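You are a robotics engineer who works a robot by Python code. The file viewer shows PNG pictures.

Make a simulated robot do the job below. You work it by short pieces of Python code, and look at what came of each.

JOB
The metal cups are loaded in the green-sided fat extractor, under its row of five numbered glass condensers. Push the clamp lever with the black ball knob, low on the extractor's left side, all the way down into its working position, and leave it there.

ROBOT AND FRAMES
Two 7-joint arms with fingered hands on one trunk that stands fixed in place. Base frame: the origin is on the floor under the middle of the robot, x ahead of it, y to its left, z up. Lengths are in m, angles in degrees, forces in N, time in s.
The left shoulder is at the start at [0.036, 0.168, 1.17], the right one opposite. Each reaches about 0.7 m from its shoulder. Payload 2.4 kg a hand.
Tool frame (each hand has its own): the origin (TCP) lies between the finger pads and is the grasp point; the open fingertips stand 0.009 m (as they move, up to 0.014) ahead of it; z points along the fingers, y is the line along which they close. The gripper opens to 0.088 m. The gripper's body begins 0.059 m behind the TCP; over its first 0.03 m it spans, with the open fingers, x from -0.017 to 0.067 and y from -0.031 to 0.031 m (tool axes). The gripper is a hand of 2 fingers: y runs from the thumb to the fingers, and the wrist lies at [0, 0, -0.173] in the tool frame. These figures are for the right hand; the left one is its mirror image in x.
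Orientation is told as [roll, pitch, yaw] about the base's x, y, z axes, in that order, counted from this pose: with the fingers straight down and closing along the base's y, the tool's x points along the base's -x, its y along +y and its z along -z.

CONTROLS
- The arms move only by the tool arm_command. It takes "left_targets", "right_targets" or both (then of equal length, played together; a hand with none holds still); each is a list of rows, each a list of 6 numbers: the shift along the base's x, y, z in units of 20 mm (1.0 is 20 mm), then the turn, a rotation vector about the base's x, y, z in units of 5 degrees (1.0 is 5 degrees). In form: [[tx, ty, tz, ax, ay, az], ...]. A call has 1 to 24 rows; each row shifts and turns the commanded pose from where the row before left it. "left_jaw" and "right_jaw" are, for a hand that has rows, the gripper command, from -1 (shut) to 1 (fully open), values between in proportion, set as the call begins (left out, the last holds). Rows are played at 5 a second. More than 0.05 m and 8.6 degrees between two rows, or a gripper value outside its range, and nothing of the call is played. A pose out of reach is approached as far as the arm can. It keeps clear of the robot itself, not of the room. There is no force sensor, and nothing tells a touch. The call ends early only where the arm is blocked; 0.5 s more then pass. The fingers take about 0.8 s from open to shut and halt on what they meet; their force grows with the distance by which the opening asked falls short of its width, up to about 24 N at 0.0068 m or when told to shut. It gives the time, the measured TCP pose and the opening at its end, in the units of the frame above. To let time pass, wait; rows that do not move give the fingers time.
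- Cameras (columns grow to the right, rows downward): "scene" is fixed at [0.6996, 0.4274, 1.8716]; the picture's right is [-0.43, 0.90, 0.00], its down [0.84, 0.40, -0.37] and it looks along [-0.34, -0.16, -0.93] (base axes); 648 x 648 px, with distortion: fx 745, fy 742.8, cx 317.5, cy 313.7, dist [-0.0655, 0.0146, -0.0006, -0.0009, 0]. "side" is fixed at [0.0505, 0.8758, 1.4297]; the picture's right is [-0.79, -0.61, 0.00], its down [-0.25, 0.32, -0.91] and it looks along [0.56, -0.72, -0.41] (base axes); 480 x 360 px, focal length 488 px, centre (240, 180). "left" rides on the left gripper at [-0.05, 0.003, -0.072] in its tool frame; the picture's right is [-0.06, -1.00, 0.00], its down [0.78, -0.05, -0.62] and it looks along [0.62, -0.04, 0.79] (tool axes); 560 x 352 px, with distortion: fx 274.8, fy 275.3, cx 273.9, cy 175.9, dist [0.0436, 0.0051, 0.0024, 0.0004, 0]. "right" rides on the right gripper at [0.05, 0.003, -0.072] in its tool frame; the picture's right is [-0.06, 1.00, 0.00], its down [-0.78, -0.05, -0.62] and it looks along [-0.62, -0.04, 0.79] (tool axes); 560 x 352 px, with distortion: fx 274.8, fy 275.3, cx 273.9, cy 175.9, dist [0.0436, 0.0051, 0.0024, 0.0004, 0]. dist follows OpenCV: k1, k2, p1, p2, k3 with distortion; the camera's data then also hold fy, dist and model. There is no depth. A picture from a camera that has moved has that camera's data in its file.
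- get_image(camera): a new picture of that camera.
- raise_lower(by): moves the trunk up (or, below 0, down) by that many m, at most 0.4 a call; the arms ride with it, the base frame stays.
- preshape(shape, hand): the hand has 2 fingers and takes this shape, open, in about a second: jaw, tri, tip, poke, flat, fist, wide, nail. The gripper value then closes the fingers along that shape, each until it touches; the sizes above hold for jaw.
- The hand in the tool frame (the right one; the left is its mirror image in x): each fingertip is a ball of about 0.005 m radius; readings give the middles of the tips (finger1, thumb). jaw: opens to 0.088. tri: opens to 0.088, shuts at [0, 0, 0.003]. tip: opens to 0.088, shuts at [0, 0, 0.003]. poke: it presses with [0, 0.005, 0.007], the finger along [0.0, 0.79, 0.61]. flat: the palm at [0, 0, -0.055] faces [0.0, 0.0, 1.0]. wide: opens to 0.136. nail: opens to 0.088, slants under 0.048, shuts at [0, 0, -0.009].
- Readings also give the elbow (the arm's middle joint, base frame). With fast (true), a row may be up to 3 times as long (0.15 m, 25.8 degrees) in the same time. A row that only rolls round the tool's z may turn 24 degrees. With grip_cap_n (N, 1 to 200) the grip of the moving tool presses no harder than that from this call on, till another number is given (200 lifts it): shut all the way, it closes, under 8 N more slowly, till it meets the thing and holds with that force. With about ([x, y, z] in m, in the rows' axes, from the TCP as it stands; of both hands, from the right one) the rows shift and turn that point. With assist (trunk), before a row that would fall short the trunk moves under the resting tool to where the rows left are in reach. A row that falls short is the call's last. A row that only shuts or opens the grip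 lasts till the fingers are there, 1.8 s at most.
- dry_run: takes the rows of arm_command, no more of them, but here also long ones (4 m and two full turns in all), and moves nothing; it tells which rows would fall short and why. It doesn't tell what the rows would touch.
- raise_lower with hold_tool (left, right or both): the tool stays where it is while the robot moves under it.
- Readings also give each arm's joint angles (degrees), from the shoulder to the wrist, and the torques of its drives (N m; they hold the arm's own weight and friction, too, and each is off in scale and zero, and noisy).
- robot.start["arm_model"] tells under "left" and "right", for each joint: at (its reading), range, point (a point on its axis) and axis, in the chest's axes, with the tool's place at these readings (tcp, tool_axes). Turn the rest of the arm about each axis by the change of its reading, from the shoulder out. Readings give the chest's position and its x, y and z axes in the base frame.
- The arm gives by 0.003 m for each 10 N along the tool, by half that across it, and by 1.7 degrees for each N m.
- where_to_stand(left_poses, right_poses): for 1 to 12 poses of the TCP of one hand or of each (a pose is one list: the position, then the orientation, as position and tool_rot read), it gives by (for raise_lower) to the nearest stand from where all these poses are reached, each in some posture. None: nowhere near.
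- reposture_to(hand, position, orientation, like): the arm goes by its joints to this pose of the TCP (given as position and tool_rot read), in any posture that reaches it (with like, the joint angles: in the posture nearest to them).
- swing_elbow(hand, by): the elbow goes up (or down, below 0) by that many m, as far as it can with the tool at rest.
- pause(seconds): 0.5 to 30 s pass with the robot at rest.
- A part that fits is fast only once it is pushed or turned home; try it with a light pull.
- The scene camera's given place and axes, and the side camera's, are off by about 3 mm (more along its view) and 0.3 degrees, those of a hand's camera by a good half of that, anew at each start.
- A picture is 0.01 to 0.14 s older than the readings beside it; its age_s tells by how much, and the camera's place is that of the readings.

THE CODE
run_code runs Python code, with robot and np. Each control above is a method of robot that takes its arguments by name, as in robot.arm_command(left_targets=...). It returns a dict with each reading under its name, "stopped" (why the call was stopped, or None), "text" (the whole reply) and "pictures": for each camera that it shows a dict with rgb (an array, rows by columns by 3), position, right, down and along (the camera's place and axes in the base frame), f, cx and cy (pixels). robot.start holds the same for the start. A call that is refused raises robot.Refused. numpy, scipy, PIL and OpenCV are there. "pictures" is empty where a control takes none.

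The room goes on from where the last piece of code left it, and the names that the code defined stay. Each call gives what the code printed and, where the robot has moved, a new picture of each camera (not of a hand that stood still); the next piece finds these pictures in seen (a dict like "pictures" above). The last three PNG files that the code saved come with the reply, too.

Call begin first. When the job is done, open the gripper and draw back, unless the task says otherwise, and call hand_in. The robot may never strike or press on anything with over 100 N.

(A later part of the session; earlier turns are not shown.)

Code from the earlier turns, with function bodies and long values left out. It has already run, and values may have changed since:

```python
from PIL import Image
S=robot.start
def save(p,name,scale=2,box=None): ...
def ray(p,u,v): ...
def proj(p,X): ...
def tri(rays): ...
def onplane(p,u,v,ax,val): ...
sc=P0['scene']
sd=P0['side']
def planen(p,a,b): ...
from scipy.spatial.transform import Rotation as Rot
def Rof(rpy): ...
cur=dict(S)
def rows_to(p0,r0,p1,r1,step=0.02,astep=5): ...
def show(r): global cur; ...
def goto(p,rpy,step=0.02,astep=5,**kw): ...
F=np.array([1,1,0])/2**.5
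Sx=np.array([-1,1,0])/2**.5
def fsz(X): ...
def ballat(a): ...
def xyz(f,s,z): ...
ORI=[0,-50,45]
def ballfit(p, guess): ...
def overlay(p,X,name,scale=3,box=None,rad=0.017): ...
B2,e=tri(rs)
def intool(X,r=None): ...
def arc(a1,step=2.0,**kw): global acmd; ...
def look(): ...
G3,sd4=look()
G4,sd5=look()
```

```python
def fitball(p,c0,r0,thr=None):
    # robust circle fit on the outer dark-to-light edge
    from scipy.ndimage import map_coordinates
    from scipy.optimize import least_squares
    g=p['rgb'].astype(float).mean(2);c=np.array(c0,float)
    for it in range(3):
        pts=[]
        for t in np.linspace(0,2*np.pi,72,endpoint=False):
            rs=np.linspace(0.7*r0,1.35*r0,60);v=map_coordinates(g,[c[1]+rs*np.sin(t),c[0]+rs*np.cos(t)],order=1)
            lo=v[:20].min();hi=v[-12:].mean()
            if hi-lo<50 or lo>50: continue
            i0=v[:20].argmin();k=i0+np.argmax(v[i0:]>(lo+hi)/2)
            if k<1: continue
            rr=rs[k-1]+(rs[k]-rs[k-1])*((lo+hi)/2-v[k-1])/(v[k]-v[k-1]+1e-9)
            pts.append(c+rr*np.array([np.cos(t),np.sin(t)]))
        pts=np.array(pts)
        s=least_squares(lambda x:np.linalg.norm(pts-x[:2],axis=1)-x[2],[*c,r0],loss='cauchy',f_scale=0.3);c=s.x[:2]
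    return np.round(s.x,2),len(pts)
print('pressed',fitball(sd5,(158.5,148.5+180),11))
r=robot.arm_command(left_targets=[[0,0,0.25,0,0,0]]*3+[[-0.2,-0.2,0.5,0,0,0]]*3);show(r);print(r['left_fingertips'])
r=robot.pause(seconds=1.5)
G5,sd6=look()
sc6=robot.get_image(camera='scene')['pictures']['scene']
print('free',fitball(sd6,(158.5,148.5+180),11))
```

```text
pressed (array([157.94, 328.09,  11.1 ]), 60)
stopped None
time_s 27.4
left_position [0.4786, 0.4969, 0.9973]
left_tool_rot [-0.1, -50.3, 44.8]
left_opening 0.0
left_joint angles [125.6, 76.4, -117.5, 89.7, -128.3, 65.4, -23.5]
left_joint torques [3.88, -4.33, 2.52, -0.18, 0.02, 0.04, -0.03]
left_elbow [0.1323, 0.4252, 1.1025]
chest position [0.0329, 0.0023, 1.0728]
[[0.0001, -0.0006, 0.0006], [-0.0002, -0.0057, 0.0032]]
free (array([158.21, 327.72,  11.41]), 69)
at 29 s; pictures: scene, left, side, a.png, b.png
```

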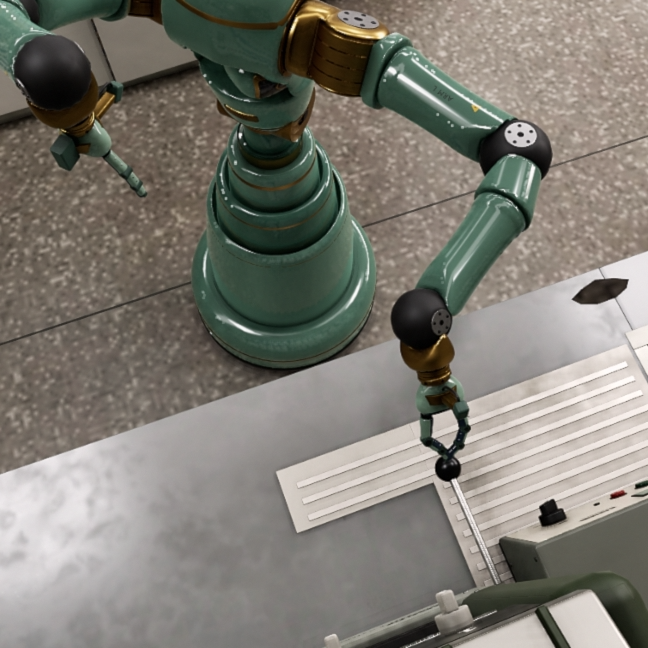

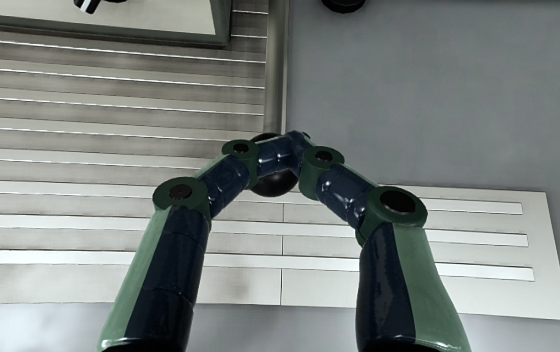

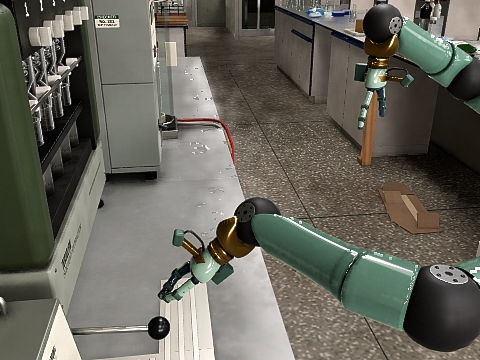

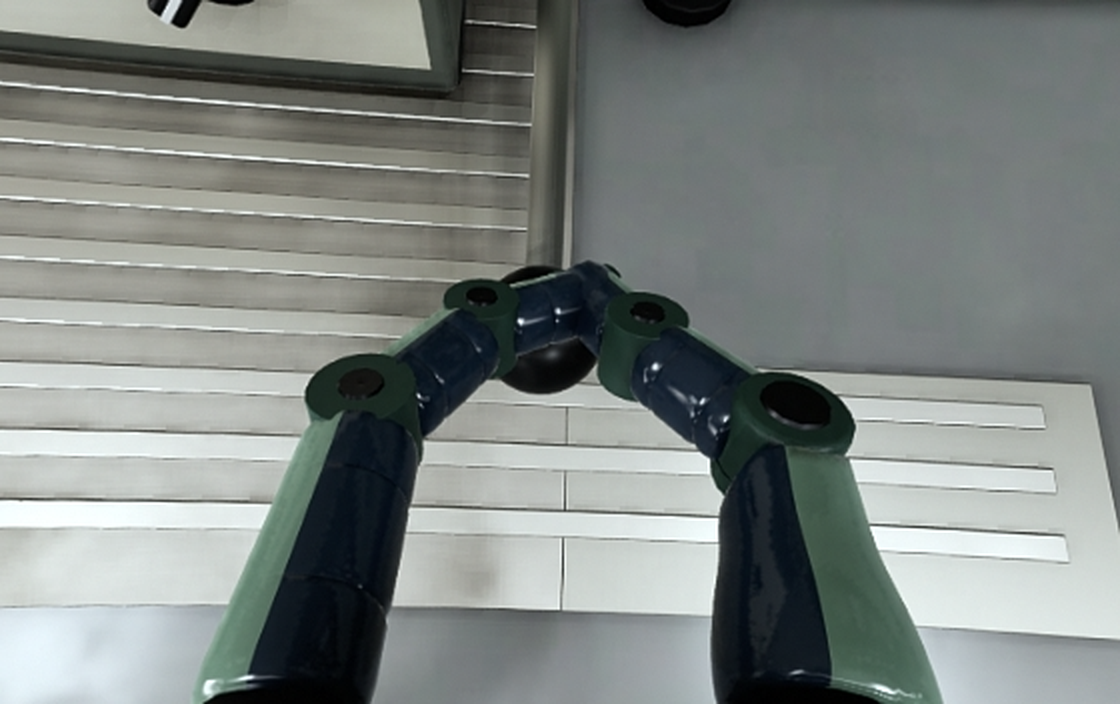

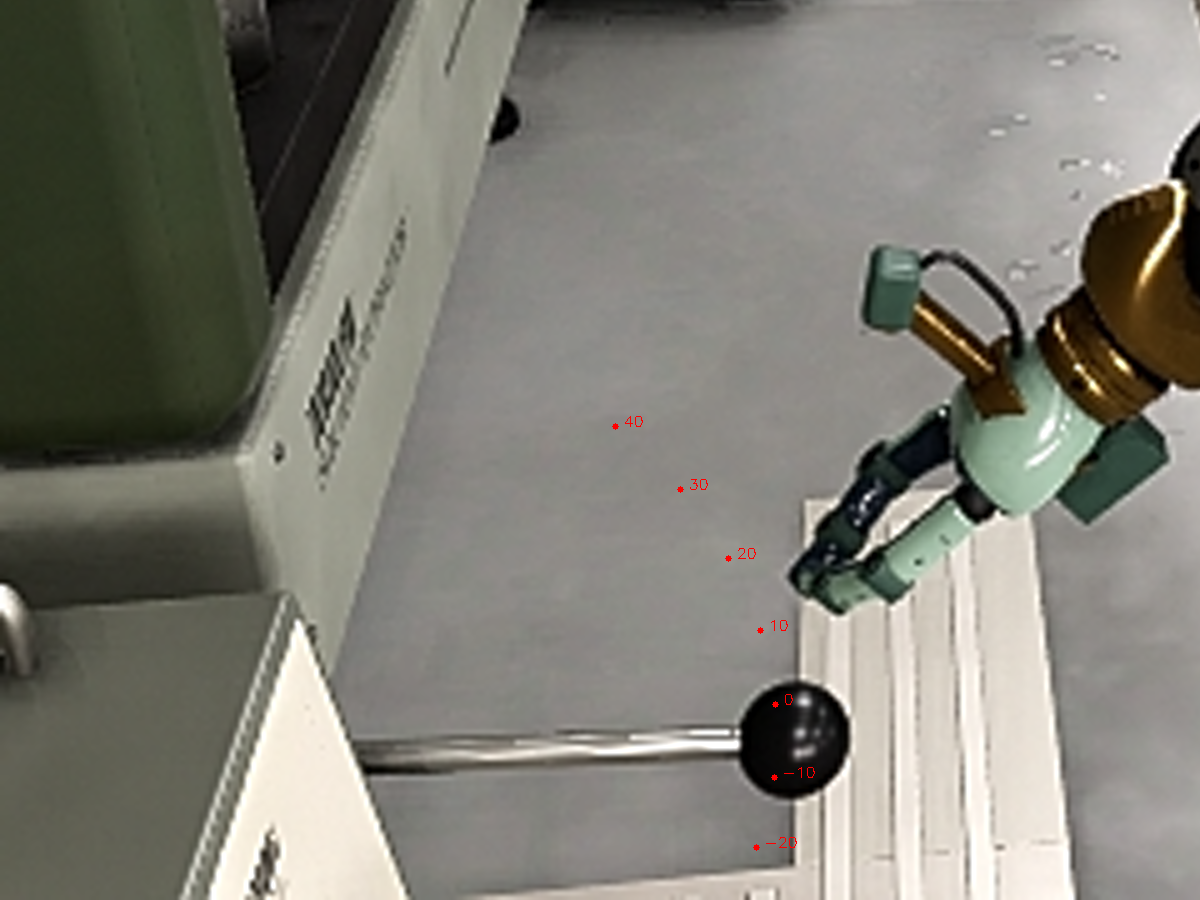

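```python
fb,_=fitball(sc6,(448,467.5),12.7);print(fb)
fs,_=fitball(sd6,(158.2,327.7),11.4)
Bn,e=tri([ray(sc6,*fb[:2]),ray(sd6,*fs[:2])]);print('now',fsz(Bn),e)
fb0,_=fitball(sc,(476.5,479.7),14.8);fs0,_=fitball(sd,(126.8,266.2),12.3);print(fb0,fs0)
Bs,e=tri([ray(sc,*fb0[:2]),ray(sd,*fs0[:2])]);print('start',fsz(Bs),e,'hand-cam start',fsz(B2))
print('chord',np.linalg.norm(Bn-Bs))
M=S['arm_model']['left']
def jac(r):
    q=np.radians(np.array(r['left_joint angles'])-np.array(M['at']))
    Rc=np.eye(3);tc=np.zeros(3);ax=[];pt=[]
    for i in range(7):
        a=np.array(M['axis'][i]);p=np.array(M['point'][i])
        ax.append(Rc@a);pt.append(Rc@p+tc)
        Ri=Rot.from_rotvec(a*q[i]).as_matrix();tc=Rc@(p-Ri@p)+tc;Rc=Rc@Ri
    tcp=Rc@np.array(M['tcp'])+tc
    C=np.array(r['chest axes']).T
    J=np.array([C@np.cross(a,tcp-p) for a,p in zip(ax,pt)])
    return J,C@tcp+np.array(r['chest position'])
J,t=jac(cur);print(t,cur['left_position']);print(J.round(3))
tau0=np.array(cur['left_joint torques'])
def force(tau,r=None):
    J,_=jac(r or cur);f=-np.linalg.lstsq(J,np.array(tau)-tau0,rcond=None)[0];return np.round([f@F,f@Sx,f[2]],1)
print('force on hand (f,s,z)',force([1.45, 0.22, 0.2, -0.59, 0.59, 0.86, -0.07]),force([3.17, -6.89, 2.42, 3.1, 1.75, -0.32, -0.05]))
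im=np.hstack([sd['rgb'][0:220,0:120],sd4['rgb'][0:220,0:120],sd6['rgb'][0:220,0:120]])
Image.fromarray(im).resize((1440,880),Image.LANCZOS).save('a.png')
```

```text
[447.45 467.8   13.07]
now [0.699  0.0145 0.9459] [0.0017721192176527168, 0.001772119217652548]
[476.37 480.03  14.96] [126.85 266.39  12.23]
start [0.7337 0.0148 1.0547] [0.0015924221980432903, 0.0015924221980433272] hand-cam start [0.7375 0.0126 1.0522]
chord 0.11417908965259997
[0.4764394  0.49498902 0.99897703] [0.4786, 0.4969, 0.9973]
[[ 0.072  0.     0.427]
 [-0.286  0.338 -0.159]
 [ 0.107 -0.064  0.348]
 [ 0.058 -0.338 -0.035]
 [-0.021 -0.11  -0.111]
 [-0.143  0.082 -0.054]
 [ 0.    -0.    -0.   ]]
force on hand (f,s,z) [ 6.9 -8.1  3.8] [9.6 5.4 1.3]
at 29 s; pictures: a.png
```

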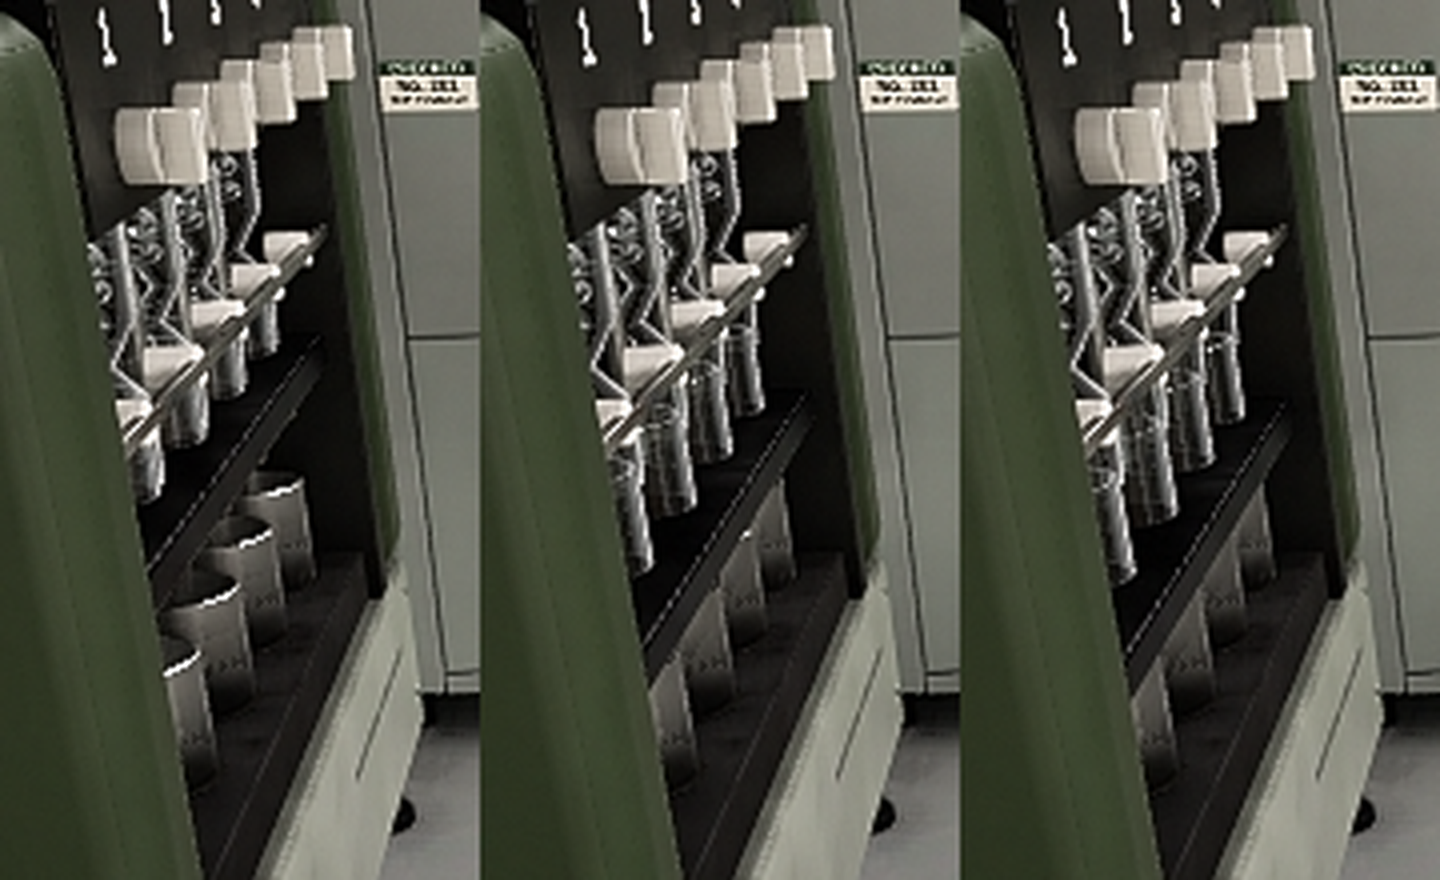

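```python
r=goto(xyz(0.7045,0.0145,0.976),ORI,step=0.008)
r=robot.arm_command(left_targets=[[0,0,-0.15,0,0,0]]);cur=r
tau0=np.array(r['left_joint torques']);print(fsz(np.array(r['left_position'])))
cs=np.array([158.2,327.7])
for i in range(7):
    r=robot.arm_command(left_targets=[[0,0,-0.075,0,0,0]]*2+[[0]*6]);cur=r
    s=robot.get_image(camera='side')['pictures']['side'];fs,n=fitball(s,cs,11.3);cs=fs[:2]
    f=force(r['left_joint torques'])
    print(i,r['stopped'],fsz(np.array(r['left_position'])),r['left_tool_rot'],'F',f,'ball',fs,n,r['left_fingertips'])
    if r['stopped'] or np.linalg.norm(f)>17: break
G6,sd7=look()
```

```text
stopped None
time_s 30.0
left_position [0.4876, 0.509, 0.9764]
left_tool_rot [-0.1, -50.2, 44.9]
left_opening 0.0
left_joint angles [121.9, 74.7, -118.3, 85.0, -128.4, 60.3, -22.8]
left_joint torques [4.14, -4.02, 2.38, 0.15, -0.02, 0.01, -0.03]
left_elbow [0.1388, 0.4196, 1.0989]
chest position [0.0332, 0.0023, 1.0728]
[0.7049 0.0144 0.9727]
0 None [0.7058 0.0136 0.9719] [-0.2, -50.2, 44.9] F [-0.6  0.5  0.1] ball [158.17 327.88  11.3 ] 71 [[0.0001, -0.0006, 0.0006], [-0.0002, -0.0057, 0.0032]]
1 None [0.7052 0.0135 0.9687] [-0.1, -50.2, 44.9] F [ 2.4 -1.3 -0.7] ball [158.15 327.93  11.26] 61 [[0.0001, -0.0006, 0.0006], [-0.0002, -0.0057, 0.0032]]
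2 None [0.7044 0.0132 0.965 ] [-0.1, -50.2, 44.9] F [ 3.7 -2.2 -1.1] ball [158.12 327.97  11.23] 62 [[0.0001, -0.0006, 0.0006], [-0.0002, -0.0057, 0.0032]]
3 None [0.7066 0.0139 0.9632] [-0.1, -50.2, 44.9] F [-0.   0.2  0.2] ball [158.08 327.98  11.21] 58 [[0.0001, -0.0006, 0.0006], [-0.0002, -0.0057, 0.0032]]
4 None [0.7058 0.0141 0.9627] [-0.1, -50.0, 45.2] F [ 3.7 -1.9  3.3] ball [157.97 328.13  11.07] 55 [[0.0, -0.0026, 0.0011], [0.0004, -0.0061, 0.004]]
5 None [0.706  0.0137 0.9623] [-0.5, -50.3, 45.6] F [ 7.8 -1.2  9.3] ball [157.95 328.15  11.05] 55 [[0.0001, -0.0017, 0.001], [-0.0006, -0.0053, 0.0028]]
6 None [0.7058 0.0125 0.9606] [-0.8, -50.5, 45.8] F [10.2 -2.4 12.4] ball [157.93 328.16  11.05] 54 [[0.0001, -0.0017, 0.001], [-0.0006, -0.0053, 0.0028]]
at 36 s; pictures: scene, left, side, a.png, b.png
```

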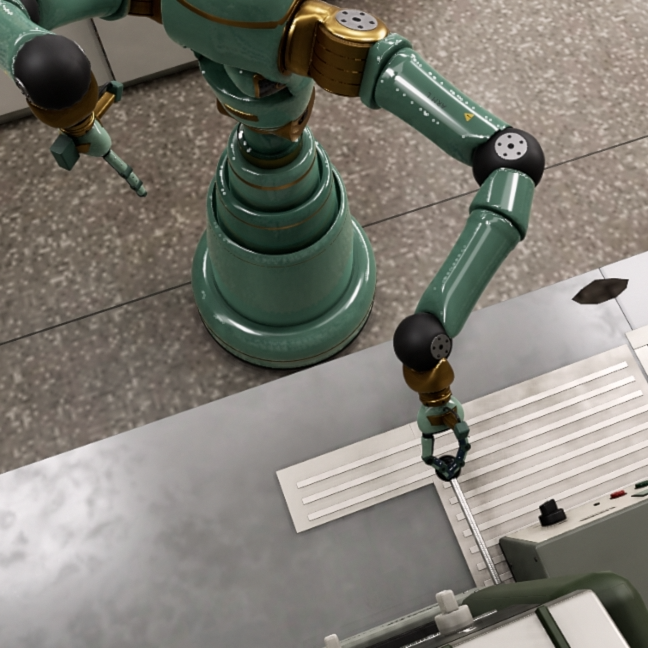

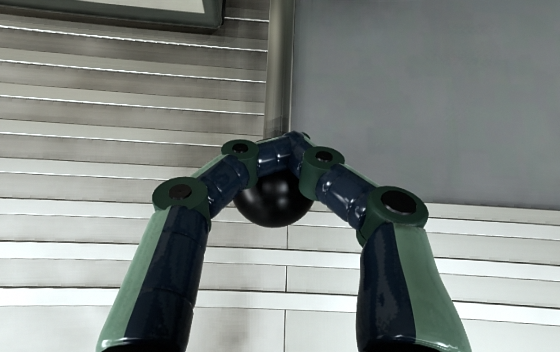

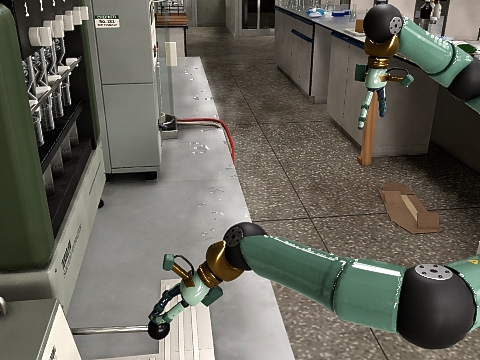

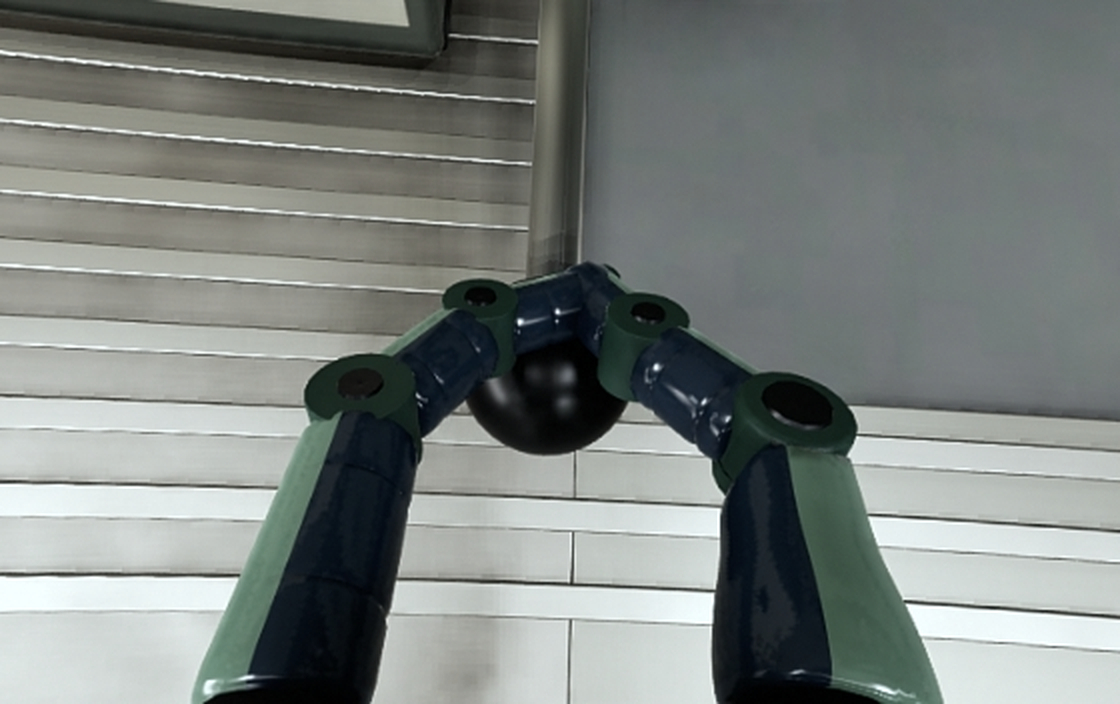

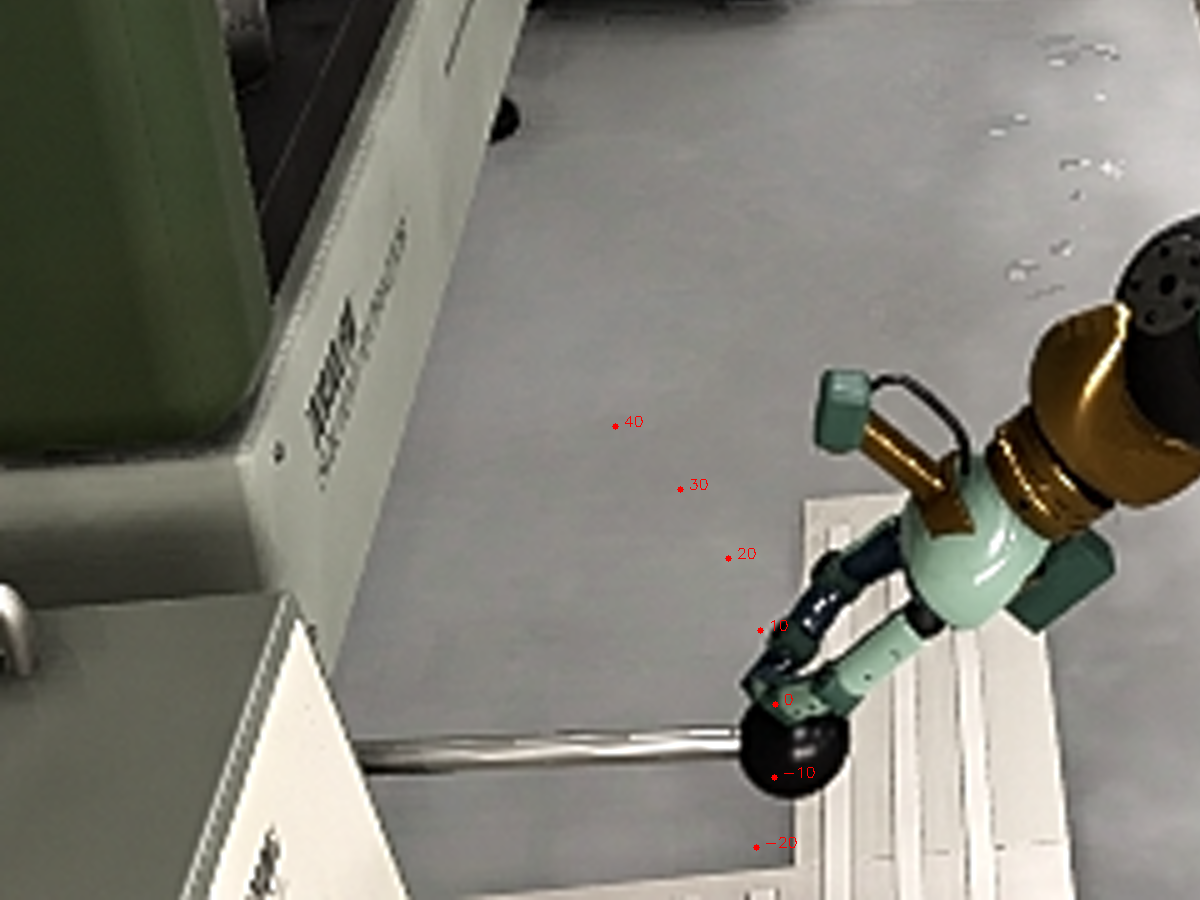

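```python
for i in range(2):
    r=robot.arm_command(left_targets=[[0,0,-0.075,0,0,0]]*2+[[0]*6]);cur=r
    s=robot.get_image(camera='side')['pictures']['side'];fs,n=fitball(s,cs,11.3);cs=fs[:2]
    f=force(r['left_joint torques'])
    print(i,r['stopped'],fsz(np.array(r['left_position'])),r['left_tool_rot'],'F',f,'ball',fs,n,r['left_fingertips'])
    if r['stopped'] or np.linalg.norm(f)>26: break
sd8=s
r=robot.arm_command(left_targets=[[0,0,0.25,0,0,0]]*4+[[-0.3,-0.3,0.7,0,0,0]]*5);show(r)
G7,sd9=look()
print('free',fitball(sd9,cs,11.4),'before',fitball(sd6,cs,11.4))
```

```text
0 None [0.706  0.0123 0.9602] [-1.0, -50.7, 46.0] F [16.1 -3.4 16.5] ball [158.   328.08  11.12] 54 [[0.0001, -0.0017, 0.001], [-0.0006, -0.0053, 0.0028]]
1 None [0.706  0.0122 0.9601] [-1.1, -51.0, 46.1] F [18.3 -2.5 21.8] ball [158.05 328.04  11.17] 54 [[0.0001, -0.0017, 0.001], [-0.0006, -0.0053, 0.0028]]
stopped None
time_s 40.3
left_position [0.459, 0.4779, 1.0381]
left_tool_rot [0.0, -49.8, 45.2]
left_opening 0.0
left_joint angles [133.9, 78.0, -116.8, 95.9, -126.0, 75.3, -25.6]
left_joint torques [3.11, -6.02, 2.44, -0.09, 0.01, 0.03, -0.04]
left_elbow [0.1198, 0.428, 1.1068]
chest position [0.033, 0.0018, 1.0708]
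free (array([158.21, 327.69,  11.42]), 70) before (array([158.22, 327.68,  11.43]), 71)
at 40 s; pictures: scene, left, side, a.png, b.png
```

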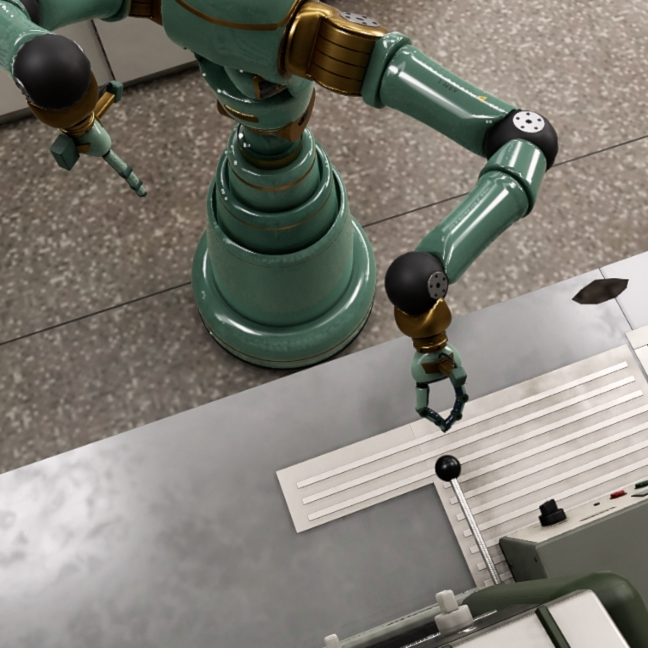

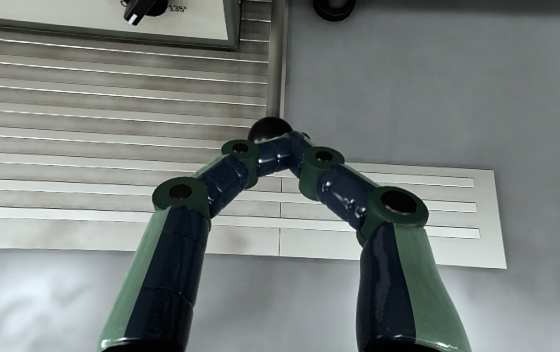

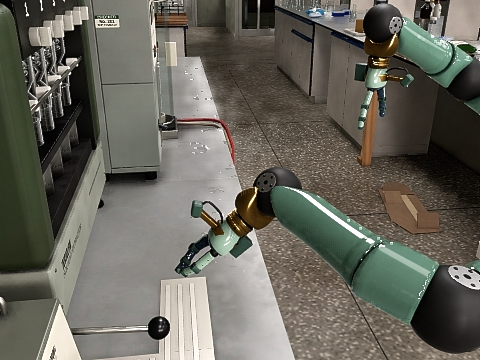

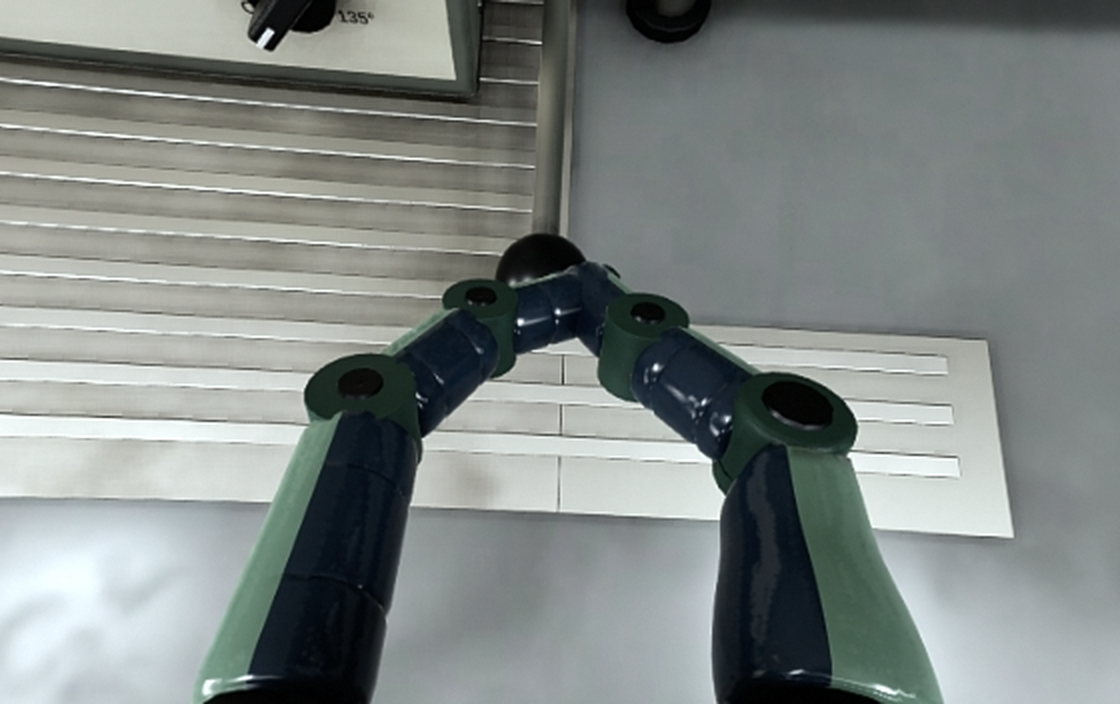

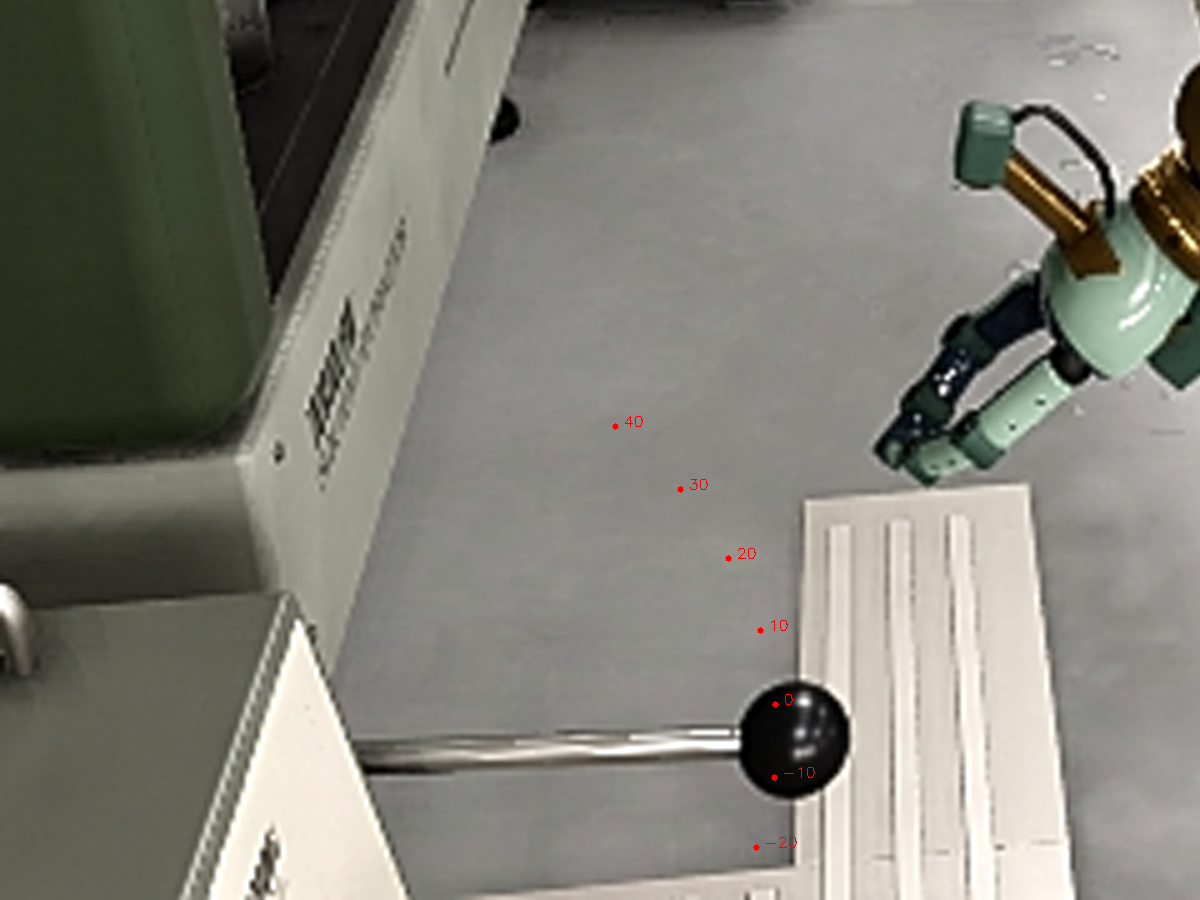

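```python
r=goto([0.41,0.41,1.12],[0,-80,40],left_jaw=1)
r=robot.pause(seconds=5)
g=robot.get_image(camera='left')['pictures']['left'];s=robot.get_image(camera='side')['pictures']['side'];c=robot.get_image(camera='scene')['pictures']['scene']
print(fitball(s,cs,11.4),r['left_opening'])
save(g,'a.png',2.5)
im=np.hstack([sc['rgb'][440:648,400:648],c['rgb'][440:648,400:648]]);Image.fromarray(im).resize((1488,624),Image.LANCZOS).save('b.png')
```

```text
stopped None
time_s 42.2
left_position [0.4098, 0.409, 1.1191]
left_tool_rot [-0.5, -80.2, 40.2]
left_opening 0.088
left_joint angles [137.2, 89.1, -111.2, 129.3, -155.5, 84.3, -15.7]
left_joint torques [1.94, -4.74, 1.95, 0.13, -0.1, 0.12, -0.01]
left_elbow [0.079, 0.4376, 1.0813]
chest position [0.0327, 0.0017, 1.0709]
(array([158.21, 327.69,  11.43]), 70) 0.088
at 47 s; pictures: scene, left, side, a.png, b.png
```

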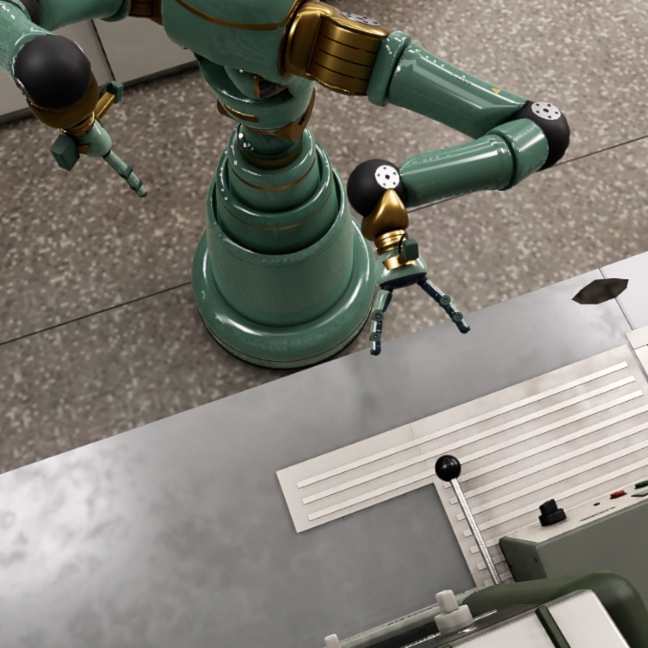

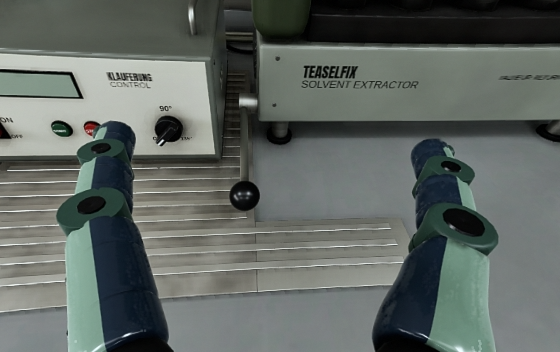

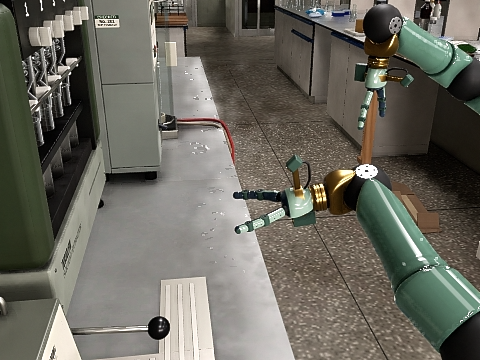

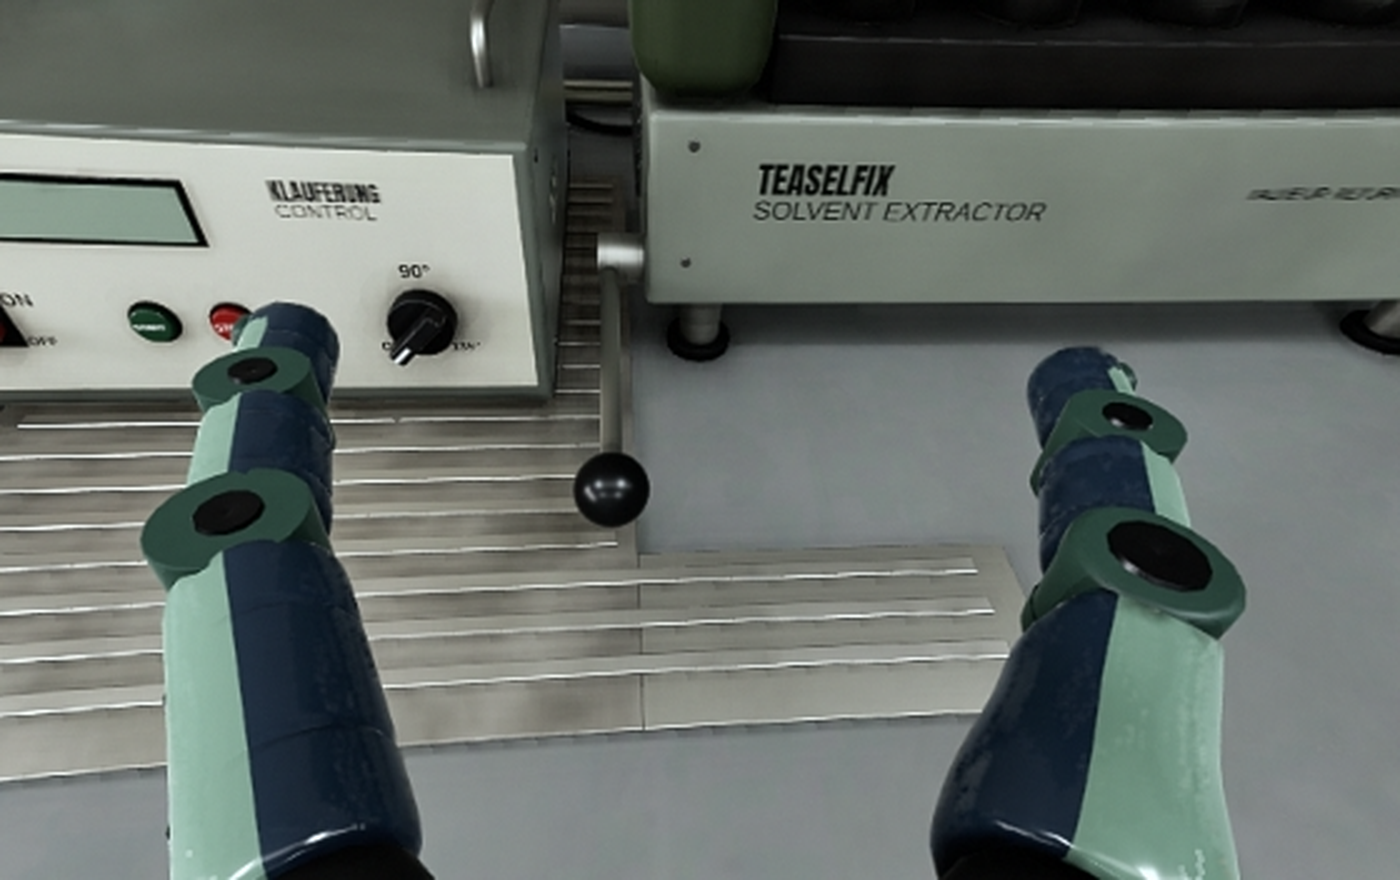

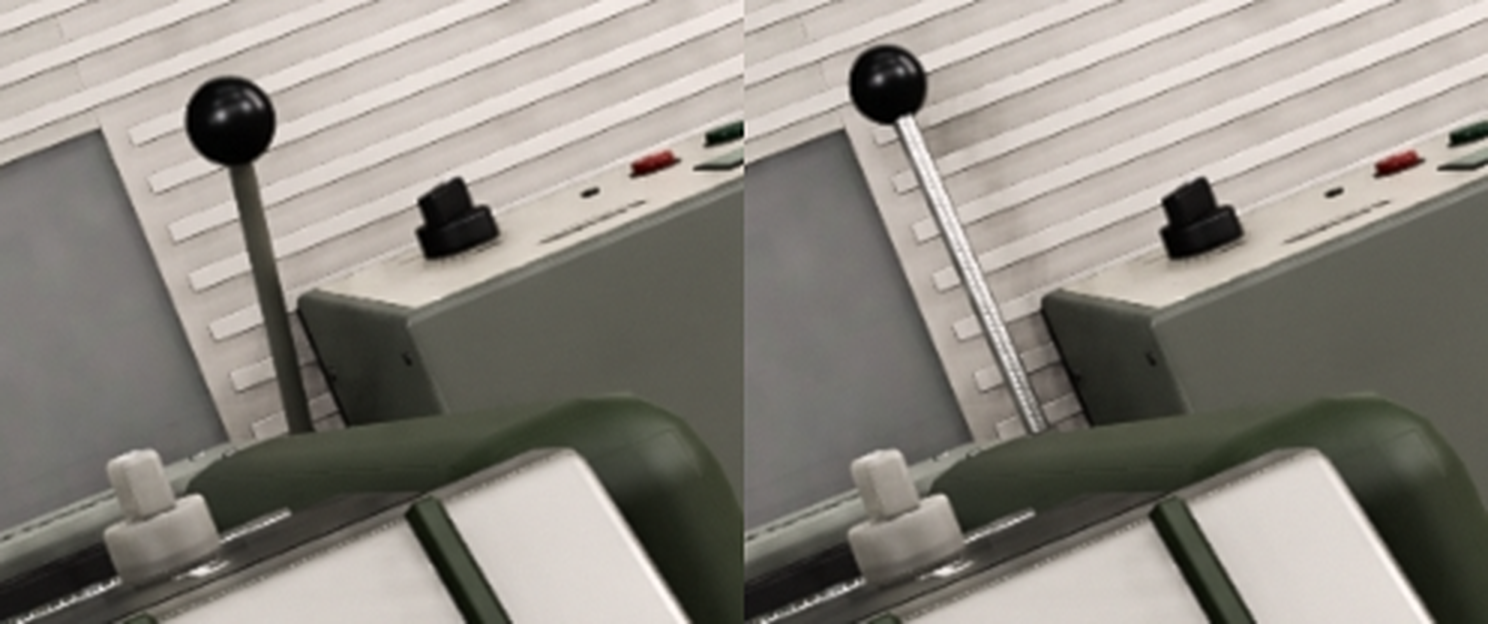

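Request:
hand_in()

```text
Handed in.
```

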